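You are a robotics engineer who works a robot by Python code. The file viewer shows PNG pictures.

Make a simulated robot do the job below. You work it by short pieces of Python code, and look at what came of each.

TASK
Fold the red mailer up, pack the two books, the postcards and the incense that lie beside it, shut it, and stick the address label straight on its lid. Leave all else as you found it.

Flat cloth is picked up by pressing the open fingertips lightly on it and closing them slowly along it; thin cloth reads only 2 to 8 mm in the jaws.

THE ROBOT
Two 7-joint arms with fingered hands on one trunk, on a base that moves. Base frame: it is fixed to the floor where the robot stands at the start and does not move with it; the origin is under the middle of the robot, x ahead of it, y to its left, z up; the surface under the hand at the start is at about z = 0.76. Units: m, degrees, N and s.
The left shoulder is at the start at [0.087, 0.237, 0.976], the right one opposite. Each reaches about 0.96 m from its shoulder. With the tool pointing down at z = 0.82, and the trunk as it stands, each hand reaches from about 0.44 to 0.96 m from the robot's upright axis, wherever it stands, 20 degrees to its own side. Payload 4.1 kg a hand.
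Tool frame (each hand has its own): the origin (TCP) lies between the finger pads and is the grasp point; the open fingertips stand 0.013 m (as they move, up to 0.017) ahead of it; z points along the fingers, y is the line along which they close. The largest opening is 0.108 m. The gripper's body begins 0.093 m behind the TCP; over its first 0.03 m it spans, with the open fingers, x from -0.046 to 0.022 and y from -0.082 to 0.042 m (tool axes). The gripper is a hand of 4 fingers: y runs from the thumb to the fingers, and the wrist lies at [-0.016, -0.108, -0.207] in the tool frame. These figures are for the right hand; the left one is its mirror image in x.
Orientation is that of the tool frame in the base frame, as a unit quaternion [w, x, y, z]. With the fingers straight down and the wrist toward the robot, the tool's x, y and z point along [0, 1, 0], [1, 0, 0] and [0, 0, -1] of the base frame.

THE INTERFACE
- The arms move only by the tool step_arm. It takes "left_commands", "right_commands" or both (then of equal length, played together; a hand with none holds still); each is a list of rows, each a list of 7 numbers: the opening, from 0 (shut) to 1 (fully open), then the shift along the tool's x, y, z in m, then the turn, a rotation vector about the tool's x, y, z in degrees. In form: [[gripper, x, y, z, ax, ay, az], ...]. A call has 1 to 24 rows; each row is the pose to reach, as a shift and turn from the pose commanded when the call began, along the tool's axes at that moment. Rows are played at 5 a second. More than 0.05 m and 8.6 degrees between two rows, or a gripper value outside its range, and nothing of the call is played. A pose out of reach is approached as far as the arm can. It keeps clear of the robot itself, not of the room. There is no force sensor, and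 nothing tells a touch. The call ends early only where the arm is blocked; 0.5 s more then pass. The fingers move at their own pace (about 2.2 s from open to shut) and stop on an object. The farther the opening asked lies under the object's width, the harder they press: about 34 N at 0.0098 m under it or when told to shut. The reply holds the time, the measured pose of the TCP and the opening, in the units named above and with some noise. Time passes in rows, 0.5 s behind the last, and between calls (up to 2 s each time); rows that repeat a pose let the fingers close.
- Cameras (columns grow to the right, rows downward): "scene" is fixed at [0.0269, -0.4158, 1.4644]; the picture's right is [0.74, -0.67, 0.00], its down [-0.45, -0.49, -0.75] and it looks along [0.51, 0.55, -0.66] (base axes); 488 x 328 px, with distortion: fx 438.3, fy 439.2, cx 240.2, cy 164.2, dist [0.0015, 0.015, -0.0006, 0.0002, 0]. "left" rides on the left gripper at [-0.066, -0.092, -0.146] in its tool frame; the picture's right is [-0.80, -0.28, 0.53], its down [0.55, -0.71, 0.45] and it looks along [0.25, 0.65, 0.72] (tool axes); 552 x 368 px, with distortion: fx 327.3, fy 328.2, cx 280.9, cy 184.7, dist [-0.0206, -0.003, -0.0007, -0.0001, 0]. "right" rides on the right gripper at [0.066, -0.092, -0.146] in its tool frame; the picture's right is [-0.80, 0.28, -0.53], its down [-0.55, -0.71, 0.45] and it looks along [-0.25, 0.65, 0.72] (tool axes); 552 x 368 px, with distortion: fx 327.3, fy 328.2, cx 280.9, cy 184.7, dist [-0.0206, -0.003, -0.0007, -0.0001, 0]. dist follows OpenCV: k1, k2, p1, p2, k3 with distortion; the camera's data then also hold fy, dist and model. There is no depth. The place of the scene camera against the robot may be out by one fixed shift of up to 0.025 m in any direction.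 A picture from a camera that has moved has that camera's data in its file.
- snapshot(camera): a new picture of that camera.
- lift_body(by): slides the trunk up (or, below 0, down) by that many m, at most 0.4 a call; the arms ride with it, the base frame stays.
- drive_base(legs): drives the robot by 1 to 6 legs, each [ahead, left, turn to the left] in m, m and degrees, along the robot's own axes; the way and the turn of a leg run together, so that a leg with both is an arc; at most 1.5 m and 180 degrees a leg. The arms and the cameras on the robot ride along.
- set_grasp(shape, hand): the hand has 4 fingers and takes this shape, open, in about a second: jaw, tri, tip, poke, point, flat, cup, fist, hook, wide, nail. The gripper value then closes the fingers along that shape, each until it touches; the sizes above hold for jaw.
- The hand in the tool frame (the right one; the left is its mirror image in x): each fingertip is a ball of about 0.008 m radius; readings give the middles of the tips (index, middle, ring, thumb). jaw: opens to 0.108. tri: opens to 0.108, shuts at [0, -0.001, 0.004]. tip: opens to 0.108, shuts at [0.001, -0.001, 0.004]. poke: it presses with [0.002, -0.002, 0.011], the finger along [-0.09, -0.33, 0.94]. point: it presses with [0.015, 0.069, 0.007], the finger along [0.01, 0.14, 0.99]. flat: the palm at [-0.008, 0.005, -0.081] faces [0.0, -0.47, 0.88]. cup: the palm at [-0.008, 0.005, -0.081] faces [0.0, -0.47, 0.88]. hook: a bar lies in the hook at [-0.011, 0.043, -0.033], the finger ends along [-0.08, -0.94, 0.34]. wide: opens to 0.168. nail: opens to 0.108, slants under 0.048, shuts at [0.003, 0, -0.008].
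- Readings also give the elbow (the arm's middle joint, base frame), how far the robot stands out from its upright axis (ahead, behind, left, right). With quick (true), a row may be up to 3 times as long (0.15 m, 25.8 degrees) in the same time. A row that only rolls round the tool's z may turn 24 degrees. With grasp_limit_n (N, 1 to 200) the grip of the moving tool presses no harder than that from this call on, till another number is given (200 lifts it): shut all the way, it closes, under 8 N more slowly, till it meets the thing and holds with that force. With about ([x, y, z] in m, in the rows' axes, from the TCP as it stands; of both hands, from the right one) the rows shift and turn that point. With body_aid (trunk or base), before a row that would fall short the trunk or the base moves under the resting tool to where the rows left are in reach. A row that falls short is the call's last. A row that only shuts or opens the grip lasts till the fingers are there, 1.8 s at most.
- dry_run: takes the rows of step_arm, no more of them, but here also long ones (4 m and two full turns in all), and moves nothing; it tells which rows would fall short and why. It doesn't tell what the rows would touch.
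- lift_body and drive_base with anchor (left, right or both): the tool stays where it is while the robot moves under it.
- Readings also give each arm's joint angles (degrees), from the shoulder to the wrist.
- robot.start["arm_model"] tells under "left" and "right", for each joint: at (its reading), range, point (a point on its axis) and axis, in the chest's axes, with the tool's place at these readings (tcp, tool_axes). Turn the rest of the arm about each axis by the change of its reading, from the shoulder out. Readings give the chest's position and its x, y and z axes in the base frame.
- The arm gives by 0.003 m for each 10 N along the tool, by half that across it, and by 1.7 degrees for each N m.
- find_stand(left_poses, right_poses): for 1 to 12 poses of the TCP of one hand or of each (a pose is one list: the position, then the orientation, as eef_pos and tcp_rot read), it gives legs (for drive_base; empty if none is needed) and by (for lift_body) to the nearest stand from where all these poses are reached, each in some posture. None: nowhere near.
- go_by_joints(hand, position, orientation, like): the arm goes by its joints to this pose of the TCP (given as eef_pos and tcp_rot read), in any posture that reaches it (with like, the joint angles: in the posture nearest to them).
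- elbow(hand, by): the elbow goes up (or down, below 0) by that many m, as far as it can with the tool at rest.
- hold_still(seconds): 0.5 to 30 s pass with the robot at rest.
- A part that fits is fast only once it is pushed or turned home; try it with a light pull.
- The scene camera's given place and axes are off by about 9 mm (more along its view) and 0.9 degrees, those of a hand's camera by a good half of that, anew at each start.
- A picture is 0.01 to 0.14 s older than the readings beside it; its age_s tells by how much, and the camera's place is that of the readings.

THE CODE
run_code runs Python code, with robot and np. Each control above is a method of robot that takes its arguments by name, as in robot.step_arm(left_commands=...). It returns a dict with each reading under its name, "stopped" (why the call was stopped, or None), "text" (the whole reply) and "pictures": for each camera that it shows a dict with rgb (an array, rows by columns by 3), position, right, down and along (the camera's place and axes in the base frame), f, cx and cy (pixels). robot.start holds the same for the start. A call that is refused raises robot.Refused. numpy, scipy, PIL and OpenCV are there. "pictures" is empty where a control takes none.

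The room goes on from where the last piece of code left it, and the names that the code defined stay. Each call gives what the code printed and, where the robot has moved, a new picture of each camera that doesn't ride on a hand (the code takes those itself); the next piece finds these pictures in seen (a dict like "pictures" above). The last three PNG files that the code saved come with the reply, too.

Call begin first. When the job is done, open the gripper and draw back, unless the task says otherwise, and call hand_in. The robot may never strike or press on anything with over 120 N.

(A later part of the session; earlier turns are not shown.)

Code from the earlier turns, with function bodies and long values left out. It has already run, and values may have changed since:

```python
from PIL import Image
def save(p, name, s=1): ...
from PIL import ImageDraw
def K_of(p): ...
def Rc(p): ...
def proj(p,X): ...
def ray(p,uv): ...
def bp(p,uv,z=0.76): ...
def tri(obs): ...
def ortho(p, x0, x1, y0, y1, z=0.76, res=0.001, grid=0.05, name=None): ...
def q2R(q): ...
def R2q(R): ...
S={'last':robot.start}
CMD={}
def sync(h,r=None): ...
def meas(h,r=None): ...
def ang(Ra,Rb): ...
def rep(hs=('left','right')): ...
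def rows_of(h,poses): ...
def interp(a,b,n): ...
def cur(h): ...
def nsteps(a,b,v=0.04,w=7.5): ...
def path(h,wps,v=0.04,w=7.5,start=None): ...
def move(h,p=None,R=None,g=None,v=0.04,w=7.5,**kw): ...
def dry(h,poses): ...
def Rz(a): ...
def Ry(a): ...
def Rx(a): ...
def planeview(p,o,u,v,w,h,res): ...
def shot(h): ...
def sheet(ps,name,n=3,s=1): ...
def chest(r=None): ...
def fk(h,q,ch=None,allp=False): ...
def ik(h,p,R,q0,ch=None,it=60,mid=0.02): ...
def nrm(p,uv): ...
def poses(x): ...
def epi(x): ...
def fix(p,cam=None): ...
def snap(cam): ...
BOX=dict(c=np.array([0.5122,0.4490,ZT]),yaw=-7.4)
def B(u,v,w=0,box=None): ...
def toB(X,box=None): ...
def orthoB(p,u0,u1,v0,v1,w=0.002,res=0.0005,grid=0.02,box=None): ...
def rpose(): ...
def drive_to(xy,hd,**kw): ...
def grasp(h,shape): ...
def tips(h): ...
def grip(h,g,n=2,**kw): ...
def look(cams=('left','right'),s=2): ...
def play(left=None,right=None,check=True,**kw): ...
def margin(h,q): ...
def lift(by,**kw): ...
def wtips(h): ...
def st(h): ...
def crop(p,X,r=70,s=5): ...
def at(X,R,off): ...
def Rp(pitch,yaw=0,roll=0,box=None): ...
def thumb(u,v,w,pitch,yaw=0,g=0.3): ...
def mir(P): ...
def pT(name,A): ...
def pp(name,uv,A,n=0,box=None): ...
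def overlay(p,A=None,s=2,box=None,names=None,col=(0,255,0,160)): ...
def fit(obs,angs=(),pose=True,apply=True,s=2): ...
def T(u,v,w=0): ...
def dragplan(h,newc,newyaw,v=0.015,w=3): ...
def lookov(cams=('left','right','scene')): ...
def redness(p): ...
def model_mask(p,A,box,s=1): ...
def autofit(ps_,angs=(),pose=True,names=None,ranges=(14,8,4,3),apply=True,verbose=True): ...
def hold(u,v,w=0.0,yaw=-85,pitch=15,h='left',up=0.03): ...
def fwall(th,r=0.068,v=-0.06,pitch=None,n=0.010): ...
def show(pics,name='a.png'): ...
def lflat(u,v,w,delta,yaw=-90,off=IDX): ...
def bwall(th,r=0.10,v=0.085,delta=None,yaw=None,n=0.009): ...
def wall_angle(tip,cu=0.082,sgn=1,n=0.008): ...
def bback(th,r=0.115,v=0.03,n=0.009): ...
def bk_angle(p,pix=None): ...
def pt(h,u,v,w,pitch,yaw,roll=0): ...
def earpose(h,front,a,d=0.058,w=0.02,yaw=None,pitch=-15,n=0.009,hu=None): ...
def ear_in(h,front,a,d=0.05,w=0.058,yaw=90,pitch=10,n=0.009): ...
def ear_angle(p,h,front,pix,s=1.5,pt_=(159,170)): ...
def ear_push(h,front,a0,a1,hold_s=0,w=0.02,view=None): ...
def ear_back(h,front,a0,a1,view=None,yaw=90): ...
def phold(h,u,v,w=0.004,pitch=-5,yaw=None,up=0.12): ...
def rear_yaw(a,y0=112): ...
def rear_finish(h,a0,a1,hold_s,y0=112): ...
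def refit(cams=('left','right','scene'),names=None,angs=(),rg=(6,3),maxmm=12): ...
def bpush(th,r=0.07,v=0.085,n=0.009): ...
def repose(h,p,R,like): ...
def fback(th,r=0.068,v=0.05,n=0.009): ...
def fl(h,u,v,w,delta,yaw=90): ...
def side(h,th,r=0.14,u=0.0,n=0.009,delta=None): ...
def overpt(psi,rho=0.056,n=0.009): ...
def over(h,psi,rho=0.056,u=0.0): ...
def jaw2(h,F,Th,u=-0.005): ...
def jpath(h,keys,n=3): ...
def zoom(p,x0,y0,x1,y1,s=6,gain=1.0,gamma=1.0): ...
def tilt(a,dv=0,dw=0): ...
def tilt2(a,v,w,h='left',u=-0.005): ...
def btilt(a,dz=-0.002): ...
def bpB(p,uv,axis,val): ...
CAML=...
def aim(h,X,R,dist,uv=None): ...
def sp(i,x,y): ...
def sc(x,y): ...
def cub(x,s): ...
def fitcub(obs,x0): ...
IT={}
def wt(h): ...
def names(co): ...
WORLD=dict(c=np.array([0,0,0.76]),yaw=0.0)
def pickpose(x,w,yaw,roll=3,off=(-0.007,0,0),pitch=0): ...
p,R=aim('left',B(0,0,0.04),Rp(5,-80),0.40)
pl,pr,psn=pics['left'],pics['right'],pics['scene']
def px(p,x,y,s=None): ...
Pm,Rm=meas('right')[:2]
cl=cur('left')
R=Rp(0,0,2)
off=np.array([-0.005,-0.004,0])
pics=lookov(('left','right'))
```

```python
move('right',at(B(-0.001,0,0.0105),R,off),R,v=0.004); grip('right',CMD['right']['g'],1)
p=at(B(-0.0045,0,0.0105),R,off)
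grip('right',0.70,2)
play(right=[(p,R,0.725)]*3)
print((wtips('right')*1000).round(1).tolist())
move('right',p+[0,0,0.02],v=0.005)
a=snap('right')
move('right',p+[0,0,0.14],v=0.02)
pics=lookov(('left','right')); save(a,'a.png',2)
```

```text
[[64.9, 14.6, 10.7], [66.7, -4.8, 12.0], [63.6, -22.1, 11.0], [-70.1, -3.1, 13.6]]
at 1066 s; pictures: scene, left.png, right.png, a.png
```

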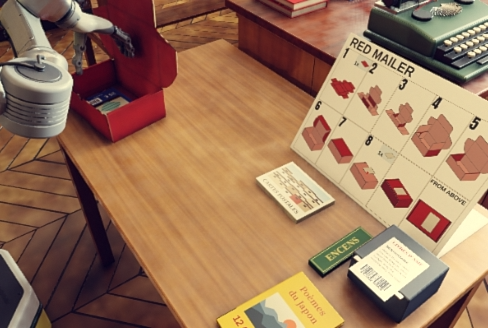

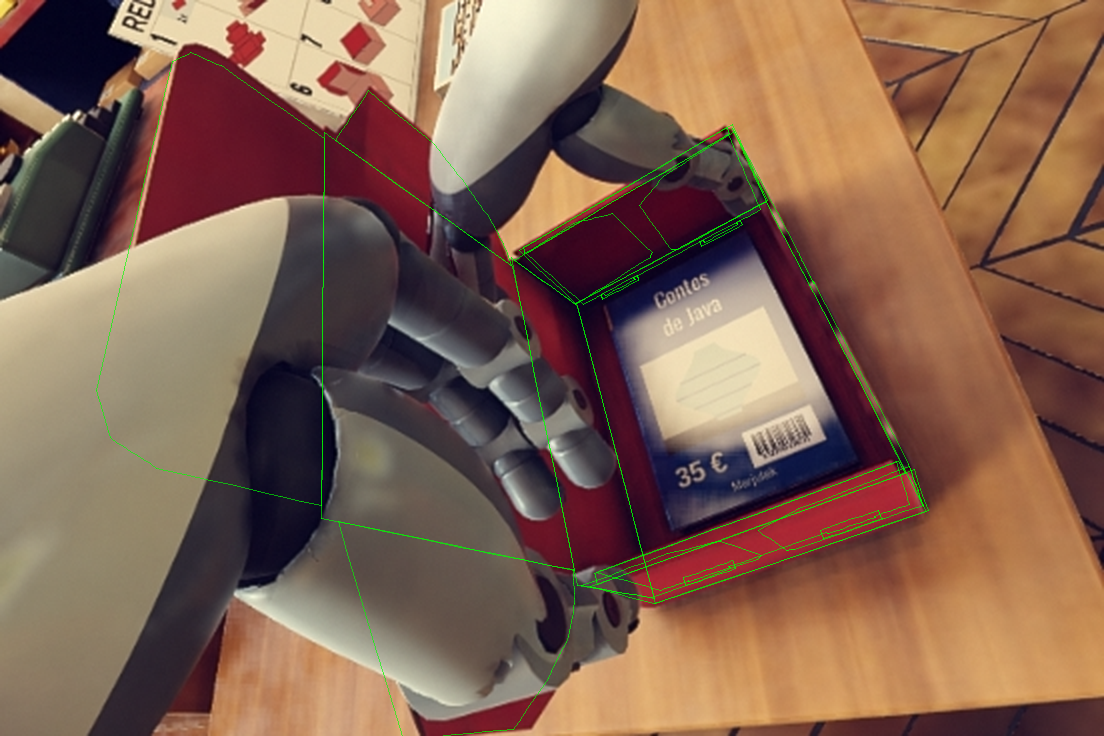

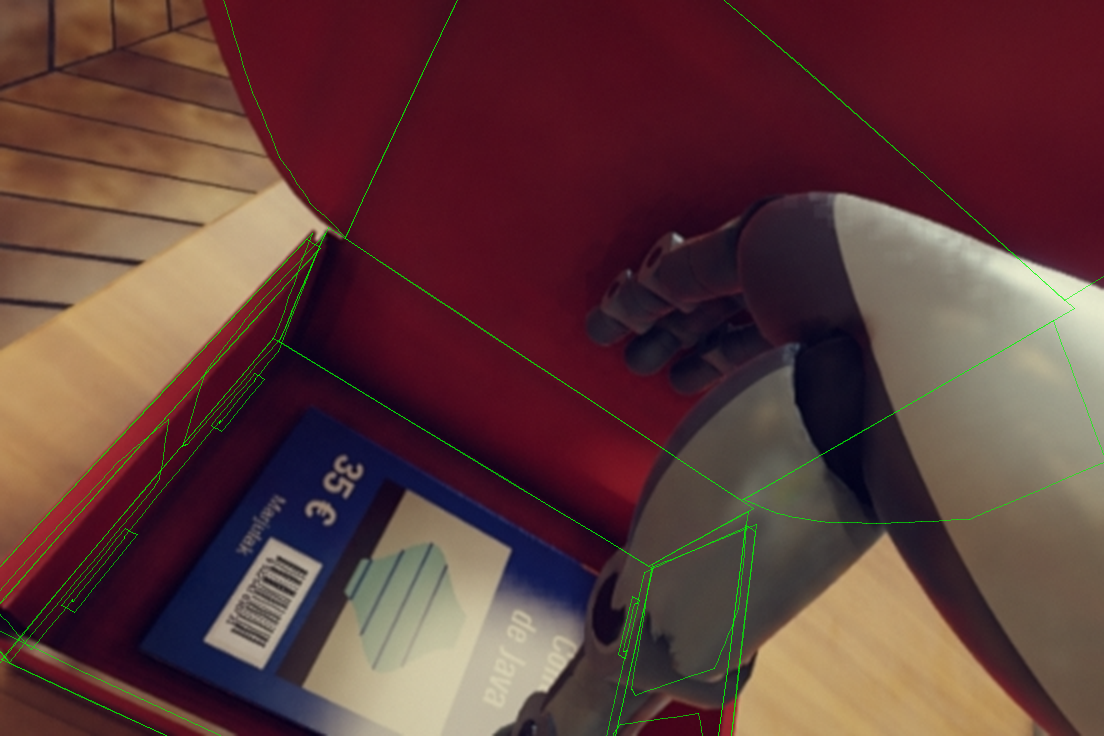

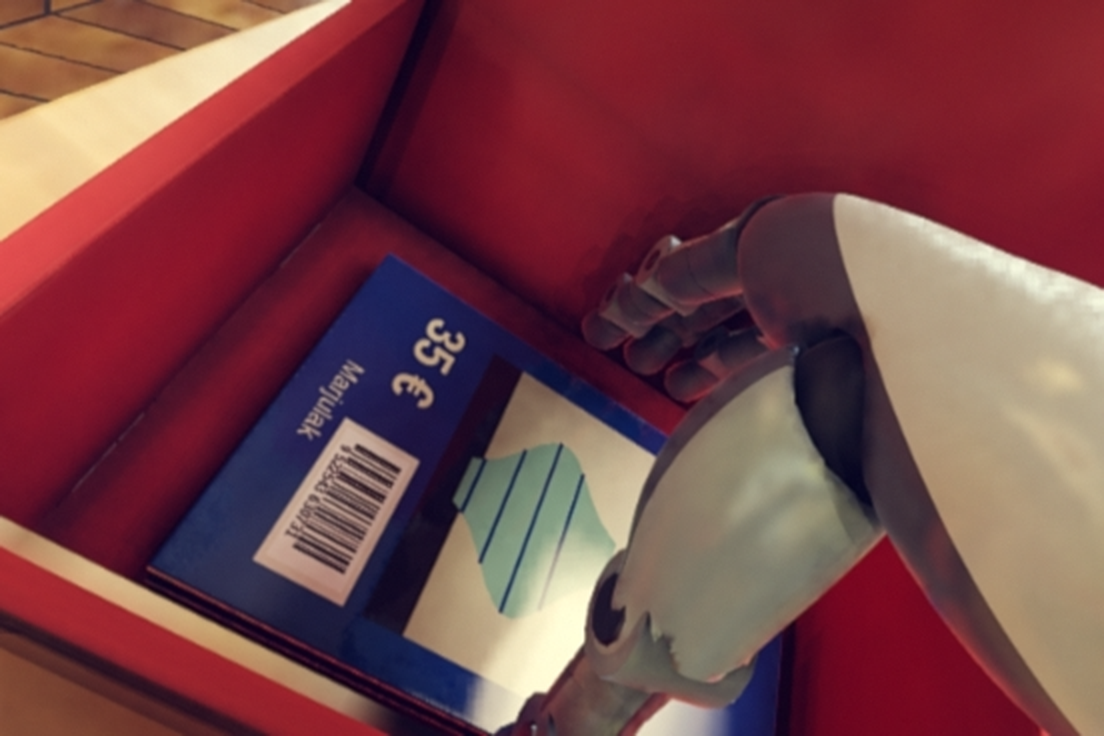

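```python
def travel():
    x0,y0,h0=rpose(); cl=cur('left'); cr=cur('right')
    play(left=path('left',[(np.array([0.37,y0+0.02,1.02]),None)]),right=path('right',[(np.r_[cr[0][:2],max(cr[0][2],0.92)],None),(np.array([0.38,y0-0.24,0.92]),None)]))
travel()
drive_to((-0.19,0.17),0)
x=IT['yellow']; p,R=pickpose(x,0.0085,x[2]+90)
move('right',p+[0,0,0.13],R,0.80); move('right',p+[0,0,0.05],R,0.80,grasp_limit_n=200); grip('right',0.80,2)
print(S['last']['right_elbow'],S['last']['right_joint angles'])
def drawcub(p,x,s=2,im=None):
    im=im or Image.fromarray(p['rgb']).resize((p['rgb'].shape[1]*s,p['rgb'].shape[0]*s),Image.LANCZOS); d_=ImageDraw.Draw(im)
    for z in (0,1):
        q=[(proj(p,cub(x,(a,b,z)))[0]+.5)*s-.5 for a,b in [(1,1),(1,-1),(-1,-1),(-1,1),(1,1)]]; d_.line([tuple(k) for k in q],fill=(0,255,0))
    return im
drawcub(snap('right'),x).save('a.png')
```

```text
base [-0.1918  0.1691 -0.2   ] None
[0.0378, -0.4252, 1.1672] [41.2, 79.0, -59.3, 108.3, 112.1, -48.7, -55.6]
at 1077 s; pictures: scene, a.png
```

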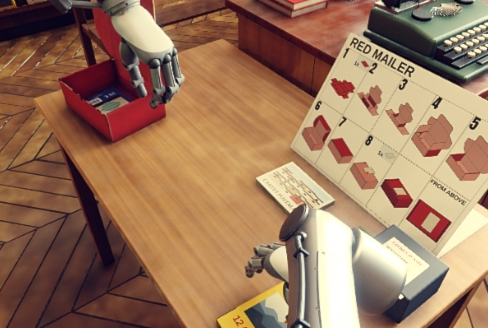

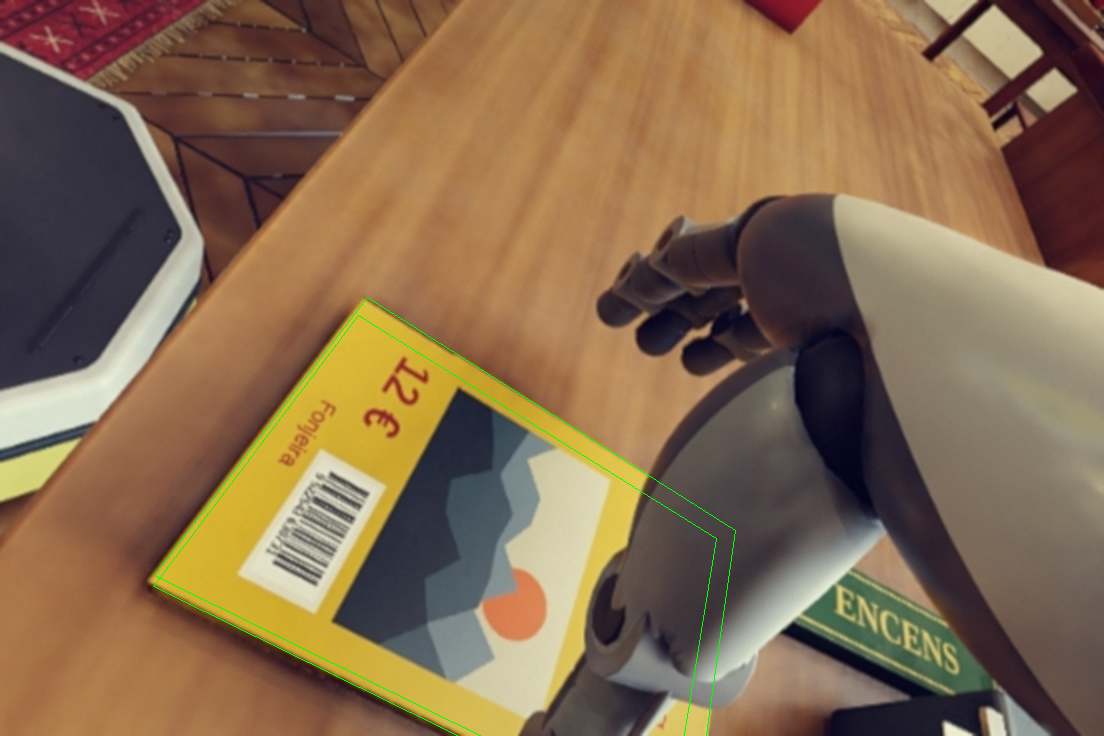

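```python
p,R=pickpose(IT['yellow'],0.0085,IT['yellow'][2]+90,off=(-0.009,0,0))
move('right',p,R,v=0.012); grip('right',0.80,1)
grip('right',0.55,4,grasp_limit_n=20)
print(S['last']['right_grip_width'],((wt('right')-[0,0,0.76])*1000).round(1).tolist())
move('right',p+[0,0,0.03],R,v=0.006)
S['last']=robot.hold_still(seconds=1)
print(S['last']['right_grip_width'],(tips('right')*1000).round(1).tolist())
pics=look(('left','right'))
```

```text
0.1068 [[327.8, -128.6, 10.1], [345.4, -131.7, 9.3], [363.4, -135.8, 11.1], [318.5, -257.7, 12.4]]
0.1072 [[8.9, 60.7, 2.7], [-8.9, 61.1, 3.8], [-26.6, 61.7, 0.0], [-8.3, -66.7, 0.1]]
at 1083 s; pictures: scene, left.png, right.png
```

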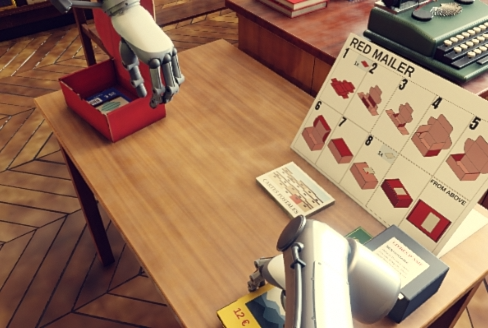

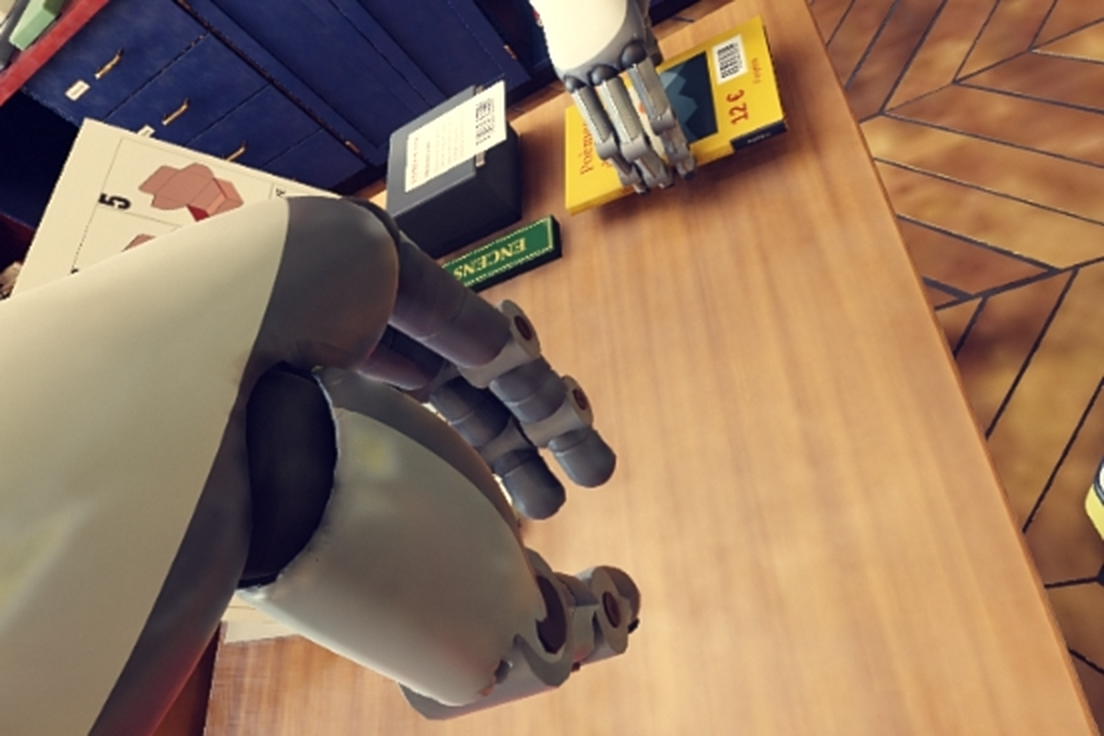

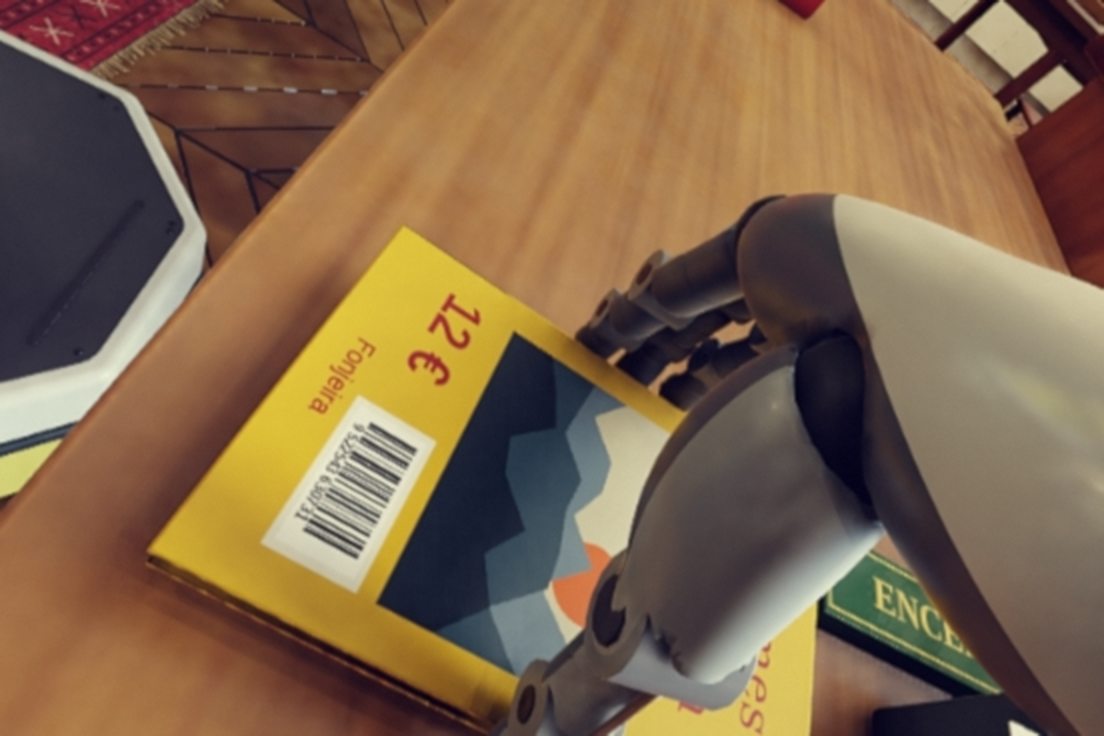

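```python
c0=cur('right')
move('right',np.r_[c0[0][:2],0.90],v=0.02)
move('right',np.array([0.38,-0.07,0.92]),Rp(0,0,3,WORLD),v=0.03,w=6)
print((tips('right')*1000).round(1).tolist())
drive_to((-0.19,0.70),0)
LV=(B(0.0,0.16,0.25),Rp(5,-80))
move('left',*LV)
R=Rp(0,0,2); tp=tips('right'); off=np.array([-0.008,(tp[:3,1].mean()+tp[3,1])/2,0]); print(off)
move('right',at(B(-0.001,0,0.14),R,off),R,v=0.025)
S['last']=robot.hold_still(seconds=0.5)
print((wtips('right')*1000).round(1).tolist())
pics=lookov(('left','right'))
```

```text
[[10.2, 59.6, 2.9], [-8.9, 61.1, 3.8], [-26.9, 61.1, 0.7], [-8.3, -66.7, 0.1]]
base [-0.1907  0.6968 -0.1   ] None
[-0.008  -0.0029  0.    ]
[[56.5, 16.2, 134.2], [56.6, -2.8, 133.2], [57.6, -20.7, 137.3], [-51.3, 1.9, 133.3]]
at 1096 s; pictures: scene, left.png, right.png
```

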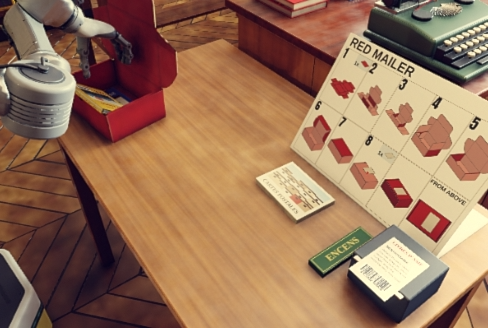

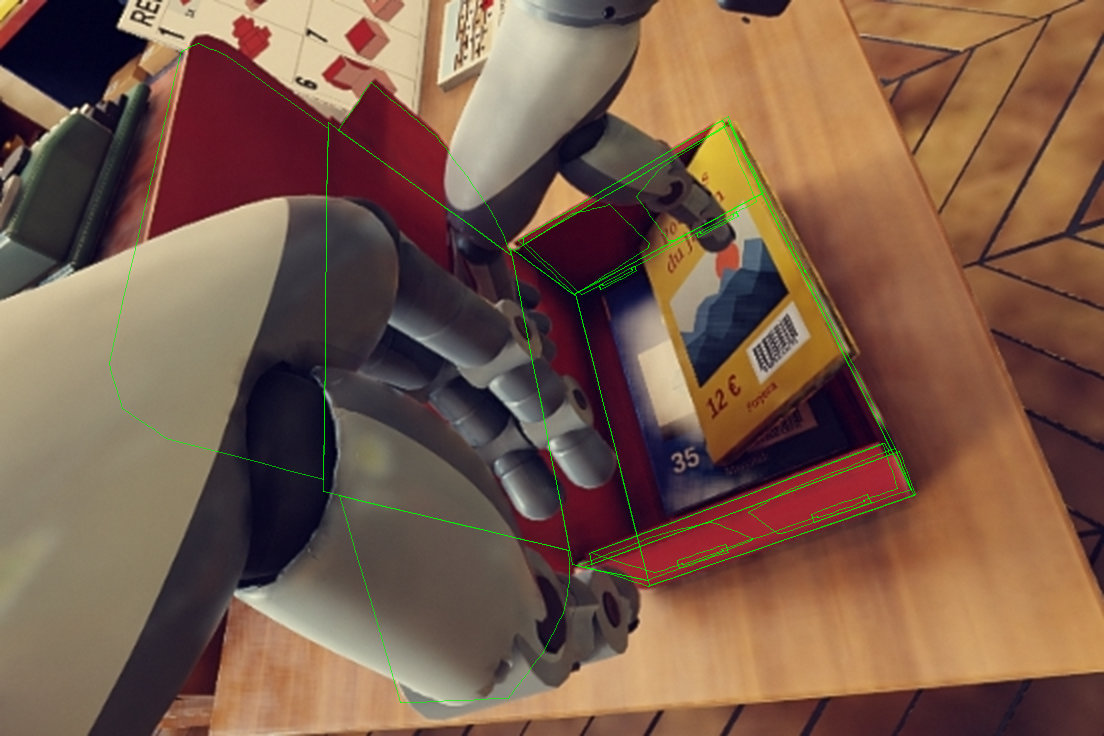

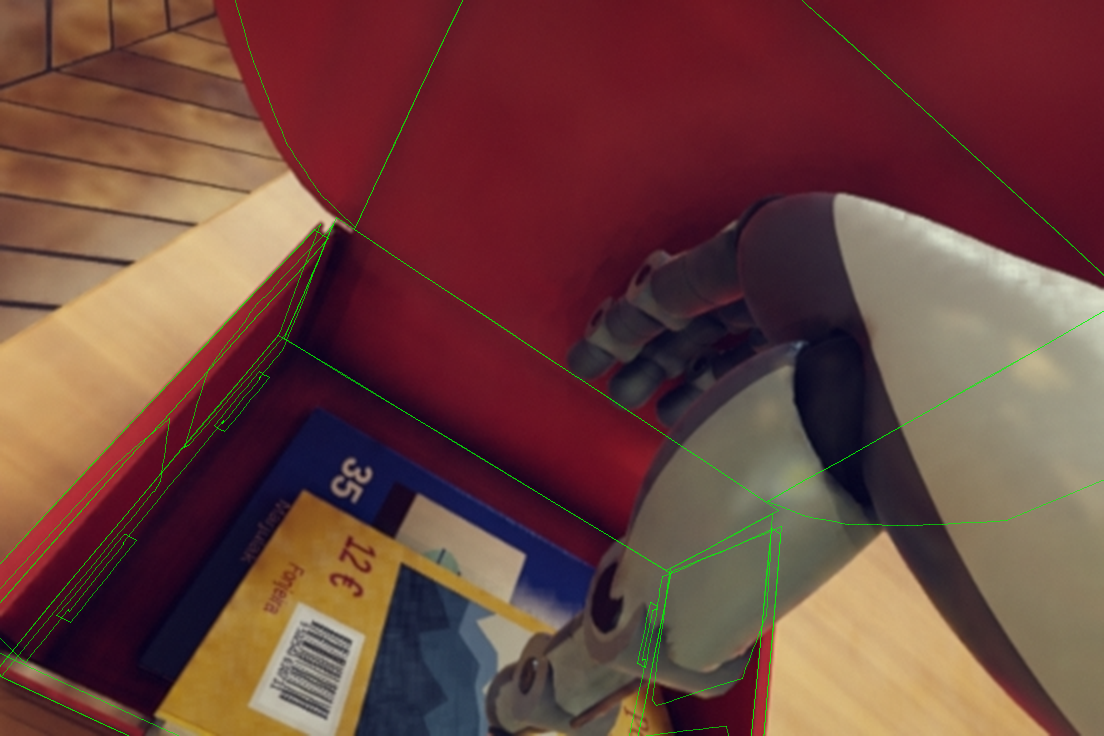

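```python
pl,pr=pics['left'],pics['right']
for n,o in [('spine-left top',[px(pl,712,462),px(pr,303,491)]),('fore-left top',[px(pl,848,353),px(pr,158,712)])]:
    X,r=tri(o); print(n,(toB(X)*1000).round(1),np.round(r,1))
c0=cur('right'); move('right',c0[0]+B(-0.03,-0.05,0.07)-B(0,0,0),g=0.8)
pics=look(('left','right','scene'))
zoom(pics['left'],290,40,470,260,5,1.2,0.7).save('left.png')
zoom(pics['scene'],40,40,190,160,8,1.2,0.7).save('scene.png')
```

```text
spine-left top [11.8 70.3 27.2] [1.  1.5]
fore-left top [-81.1  70.2  93.4] [1.2 2.8]
at 1097 s; pictures: scene, right.png, left.png, scene.png
```

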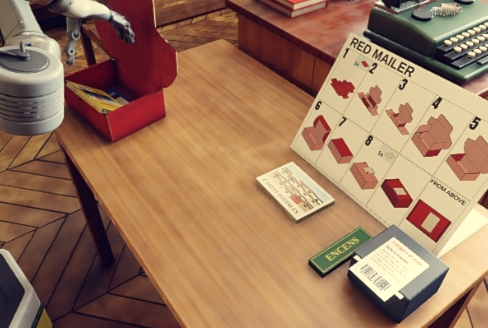

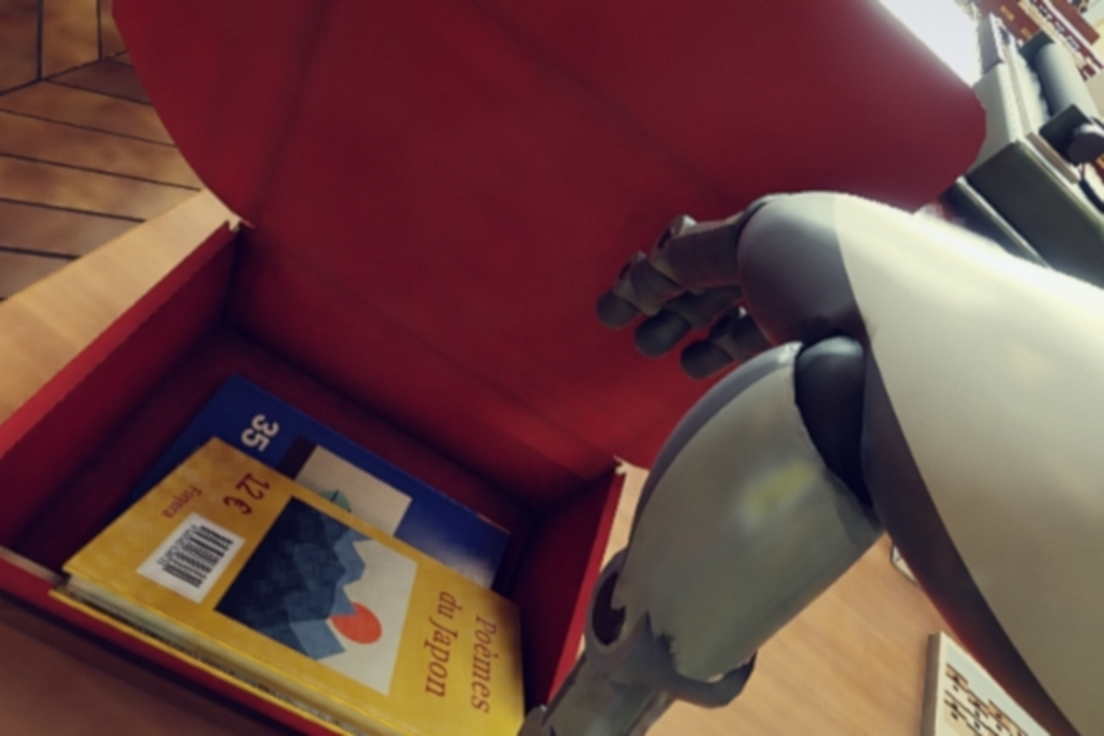

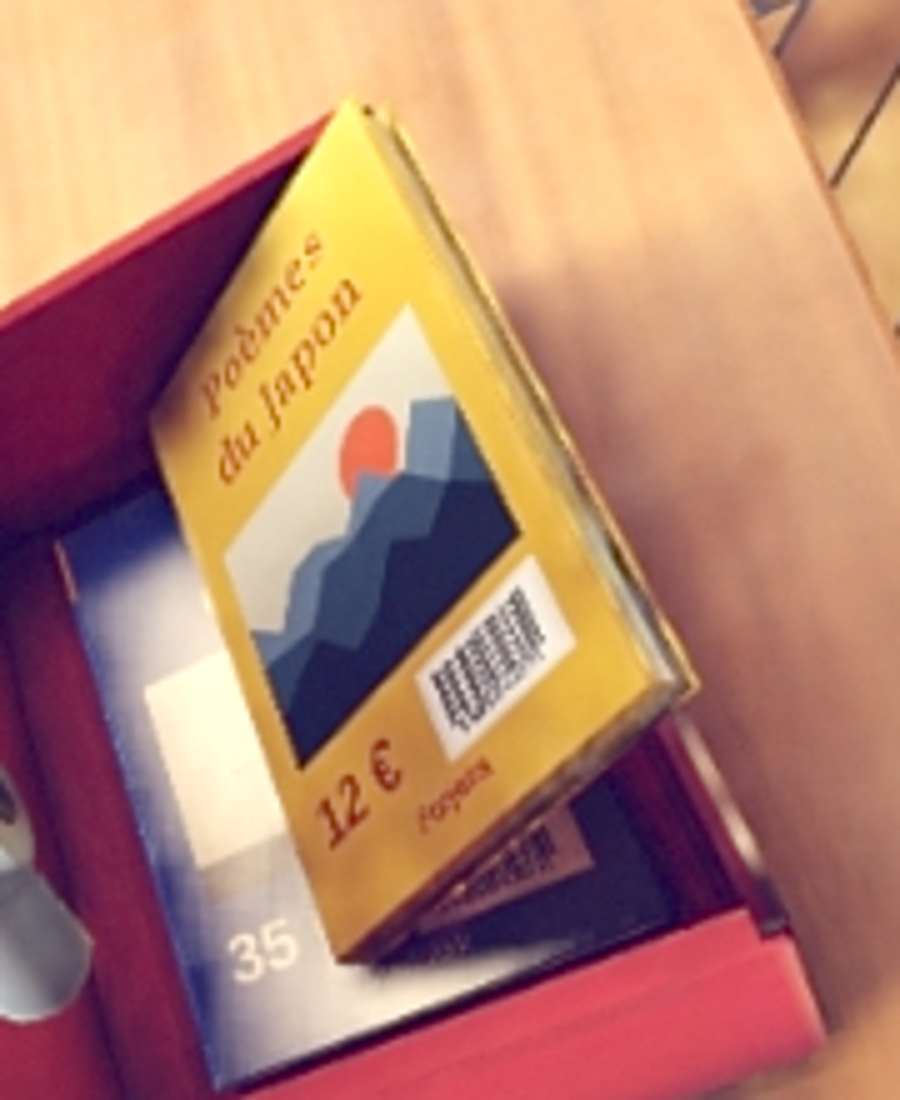

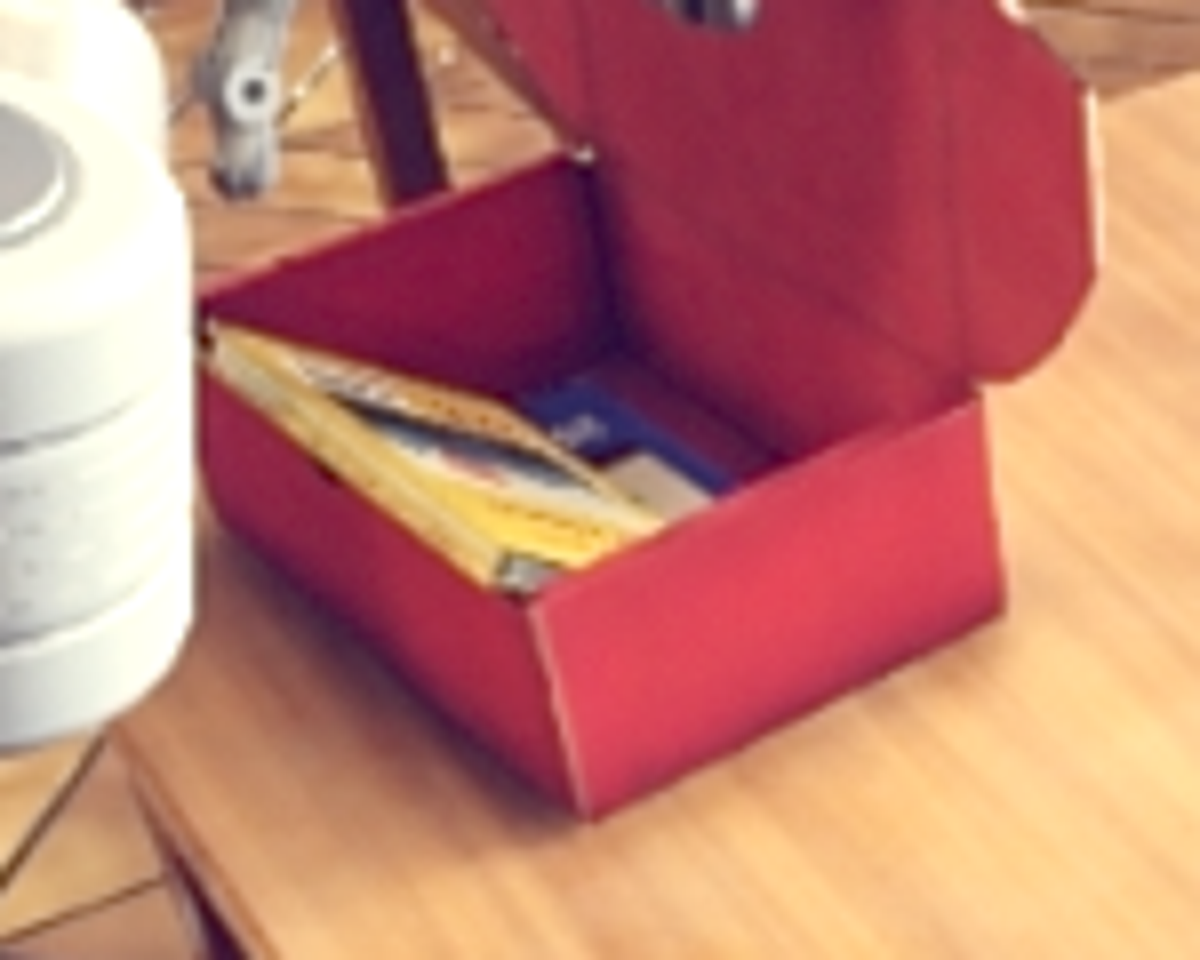

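```python
R=Rp(32,0,2); off=np.array([-0.008,0,0.001])
p=at(B(-0.0375,-0.02,0.0585),R,off)
move('right',p+B(-0.02,0,0.10)-B(0,0,0),R,0.77,grasp_limit_n=200); move('right',p+[0,0,0.04],R,v=0.02); grip('right',0.77,2)
print((wtips('right')*1000).round(1).tolist())
move('right',p,R,v=0.01); grip('right',0.77,2)
print((wtips('right')*1000).round(1).tolist())
pics=look(('left','right'))
```

```text
[[28.6, -2.2, 61.5], [29.2, -21.4, 59.6], [30.5, -38.9, 63.6], [-93.9, -20.2, 137.7]]
[[28.1, -3.9, 26.6], [27.5, -22.5, 25.8], [29.9, -40.6, 28.8], [-95.5, -21.7, 101.1]]
at 1102 s; pictures: scene, left.png, right.png
```

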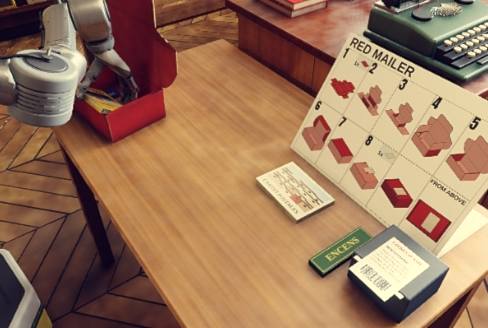

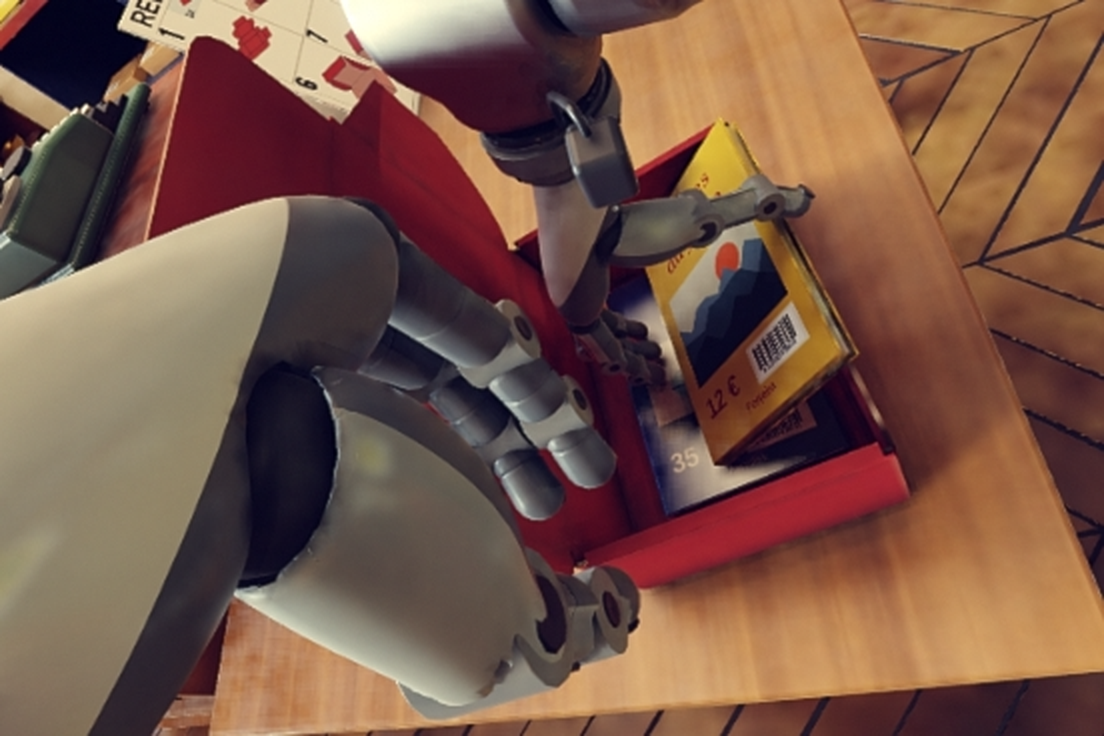

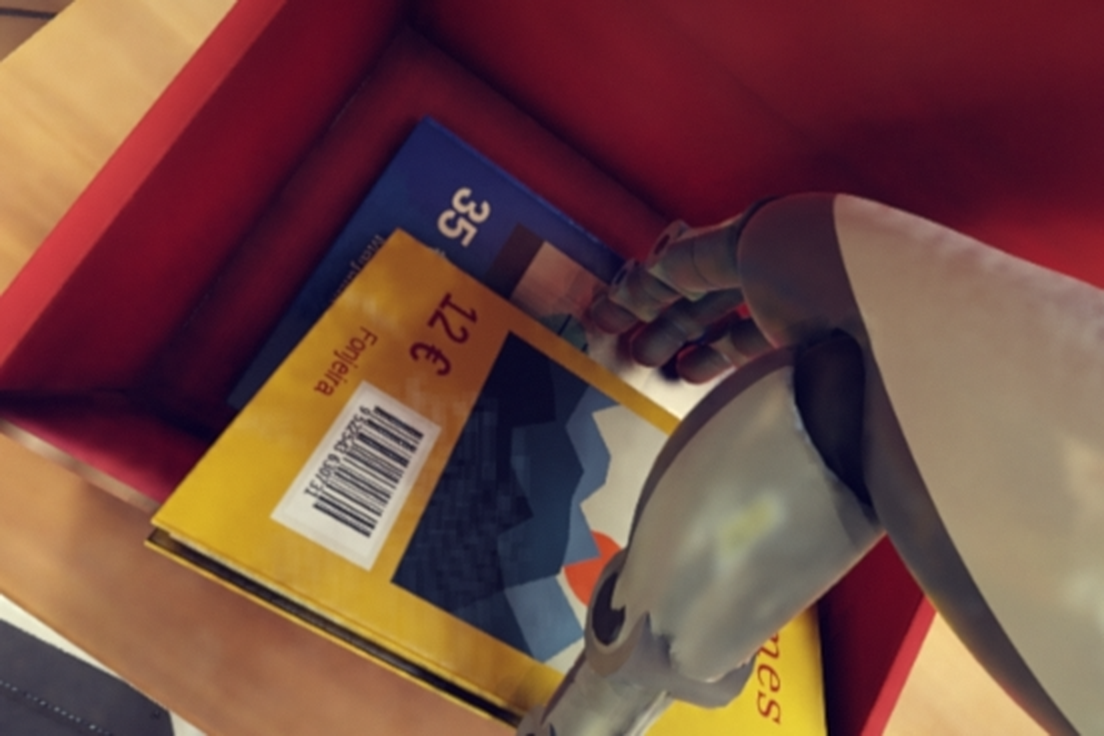

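```python
p=p+B(-0.0015,0,-0.0035)-B(0,0,0)
move('right',p,R,v=0.004); grip('right',0.77,2)
print((wtips('right')*1000).round(1).tolist())
grip('right',0.58,4,grasp_limit_n=14)
print(S['last']['right_grip_width'],(wtips('right')*1000).round(1).tolist(),(tips('right')*1000).round(1).tolist())
pics=look(('left','right'))
```

```text
[[29.1, -4.3, 26.7], [28.5, -22.9, 26.0], [30.8, -41.0, 29.1], [-95.7, -21.6, 99.2]]
0.114 [[19.1, -3.6, 26.0], [21.1, -23.6, 26.0], [20.6, -40.2, 28.0], [-90.5, -21.2, 92.5]] [[9.3, 63.8, 2.7], [-10.6, 65.5, 0.9], [-27.2, 64.1, -1.2], [-8.3, -64.4, 0.1]]
at 1105 s; pictures: scene, left.png, right.png
```

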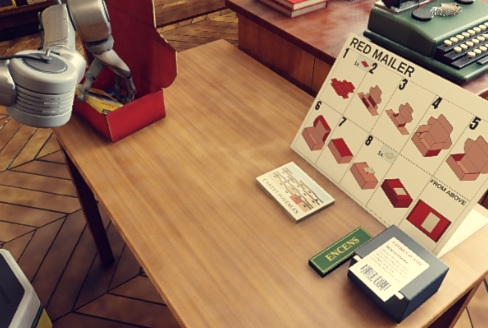

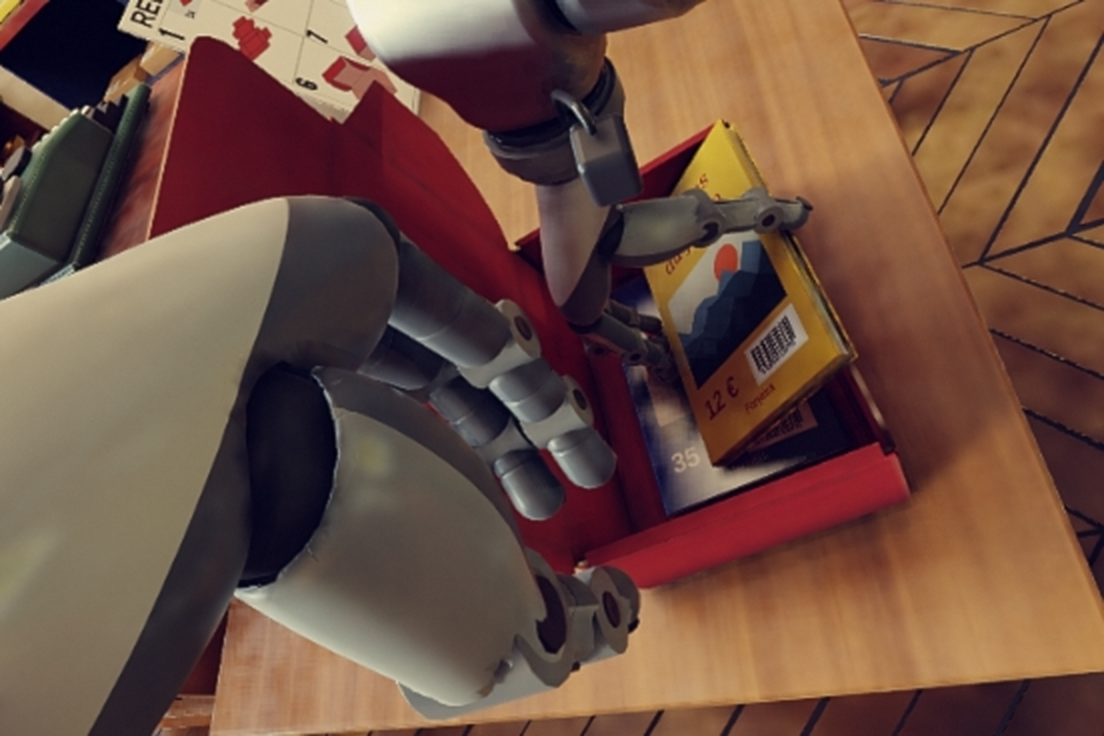

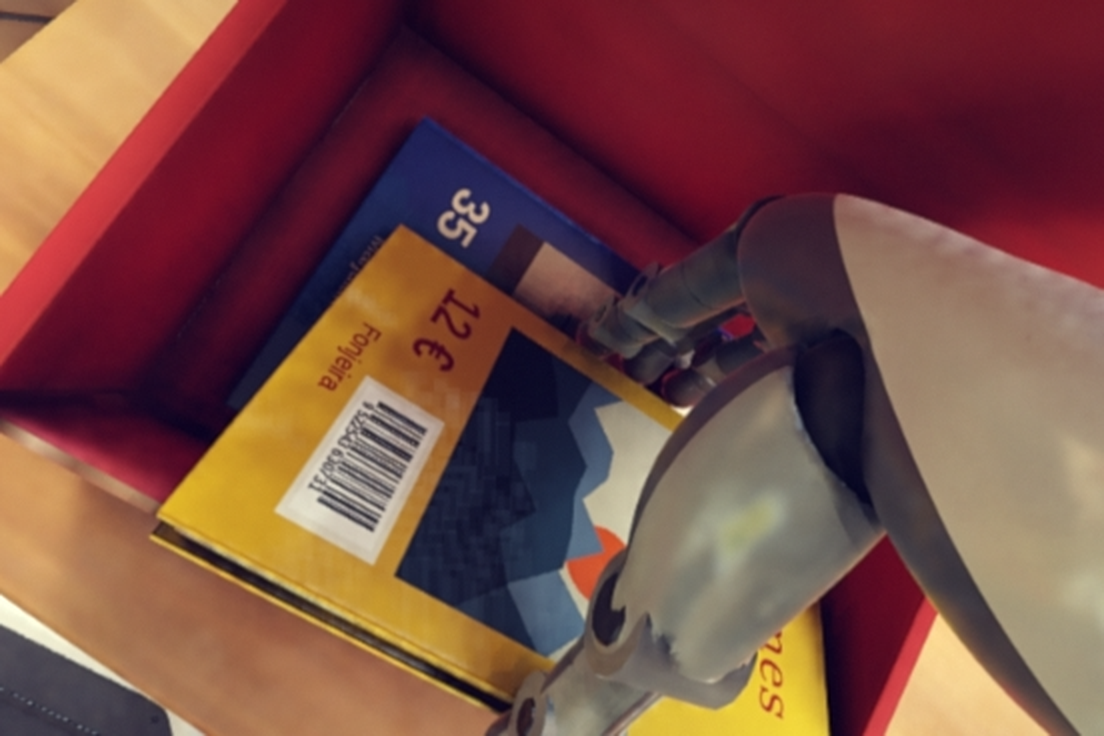

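```python
pm=meas('right')[0].copy(); R0_=CMD['right']['R'].copy(); g0=CMD['right']['g']; o0=B(0.005,0,0.016)
def lad(th,us,dv,dw=0.001):
    Q=Rz(BOX['yaw'])@Ry(th-35.5)@Rz(-BOX['yaw'])
    return (B(us,dv,0.016+dw)+Q@(pm-o0),Q@R0_,g0)
wps=[lad(35.5,0.005,0),lad(35.5,0.018,0.012),lad(35,0.031,0.021),lad(30,0.037,0.021),lad(25,0.042,0.021),lad(20,0.047,0.021),lad(15,0.051,0.021),lad(10,0.054,0.021),lad(5,0.056,0.021),lad(0,0.057,0.021,0)]
play(right=path('right',wps[:4],v=0.006,w=3))
print(S['last']['right_grip_width'],(wtips('right')*1000).round(1).tolist())
a=snap('left')
play(right=path('right',wps[4:],v=0.006,w=3))
print(S['last']['right_grip_width'],(wtips('right')*1000).round(1).tolist())
pics=lookov(('left','right')); save(a,'a.png',2)
```

```text
0.1146 [[49.9, 18.1, 27.5], [51.1, -1.8, 27.3], [51.4, -18.6, 29.7], [-64.6, 0.2, 85.1]]
0.1142 [[64.6, 16.7, 33.4], [65.7, -3.5, 32.9], [64.3, -20.4, 35.0], [-62.0, -1.4, 25.0]]
at 1111 s; pictures: scene, left.png, right.png, a.png
```

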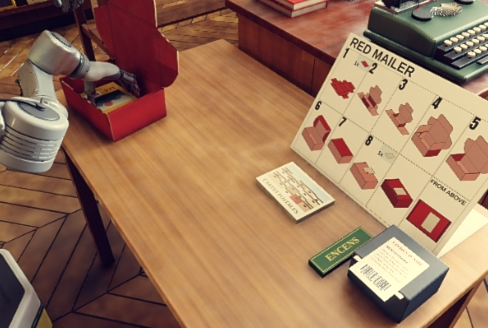

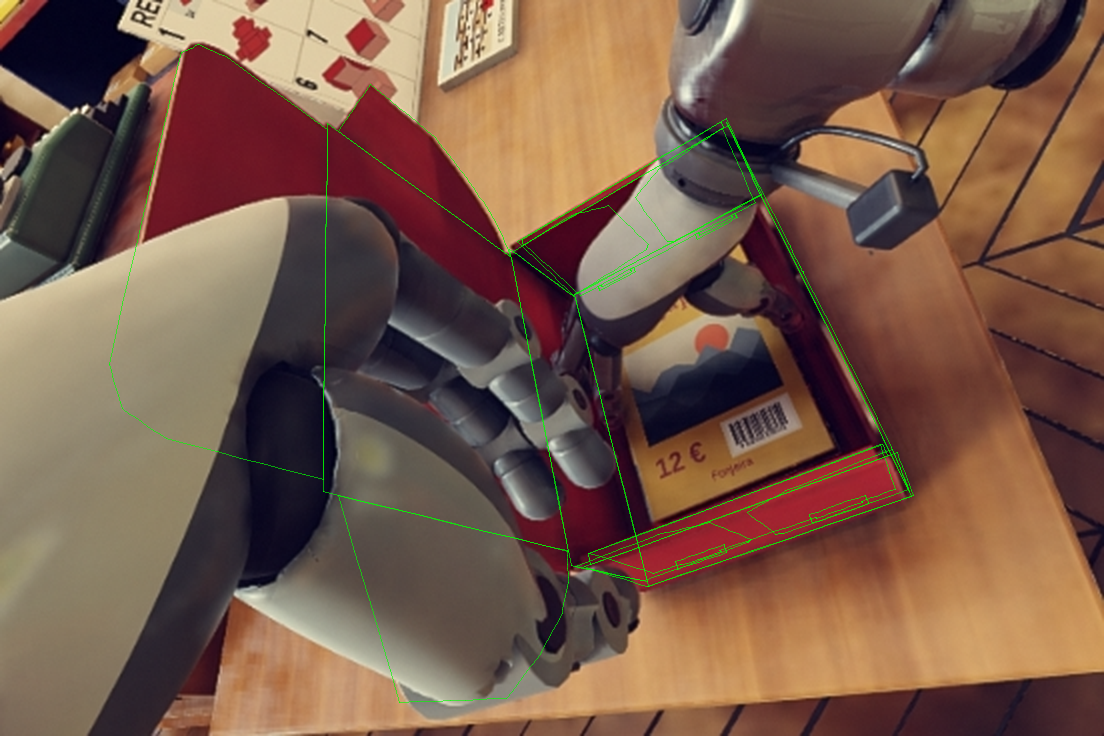

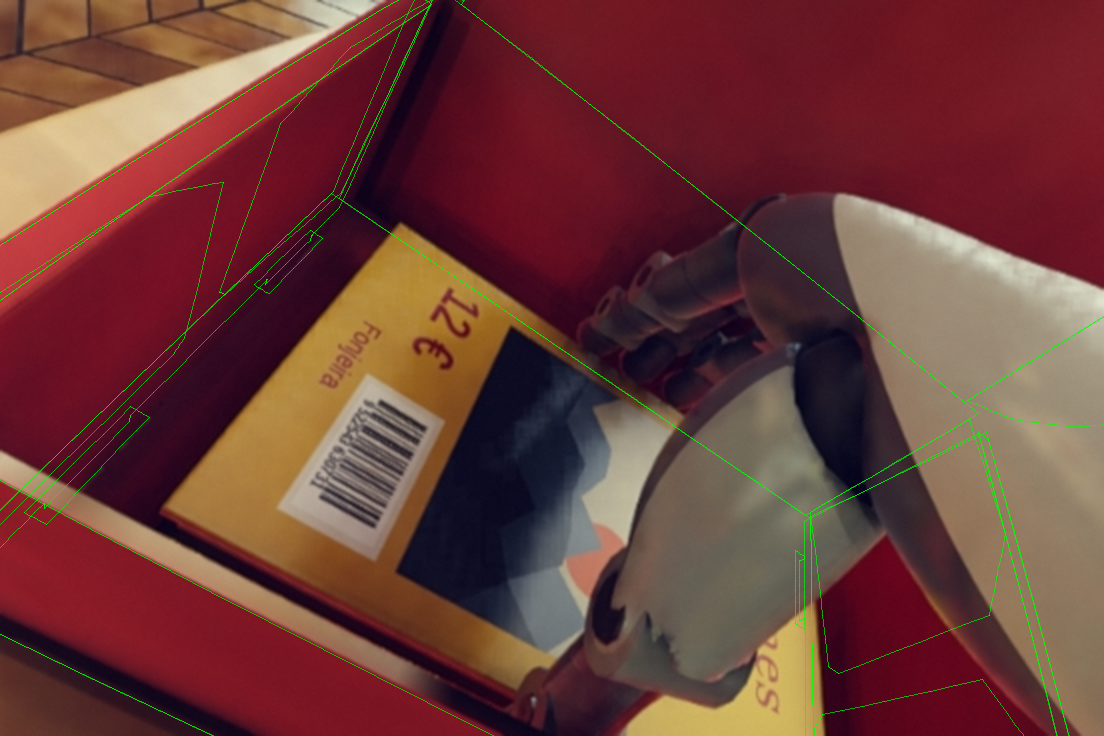

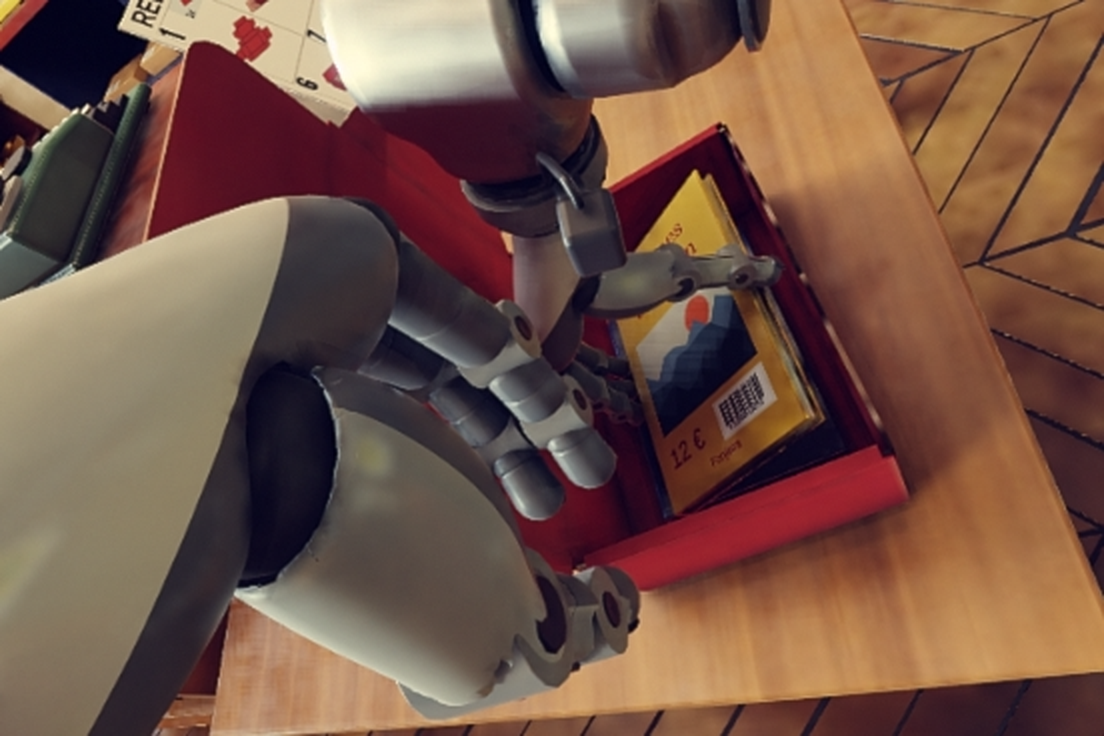

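```python
p,R,g=cur('right')
p=p+B(-0.002,0,-0.003)-B(0,0,0); move('right',p,v=0.003); grip('right',g,1)
p=p+B(-0.0015,0,0)-B(0,0,0)
grip('right',0.70,2); play(right=[(p,R,0.73)]*3)
print((wtips('right')*1000).round(1).tolist())
move('right',p+[0,0,0.02],v=0.005); move('right',p+[0,0,0.13],v=0.02)
move('right',p+[0,0,0.16]+B(-0.03,-0.03,0)-B(0,0,0))
pics=lookov(('left','right'))
```

```text
[[64.6, 17.7, 28.2], [62.4, -1.0, 27.7], [65.5, -18.7, 30.6], [-70.7, 0.5, 20.5]]
at 1118 s; pictures: scene, left.png, right.png
```

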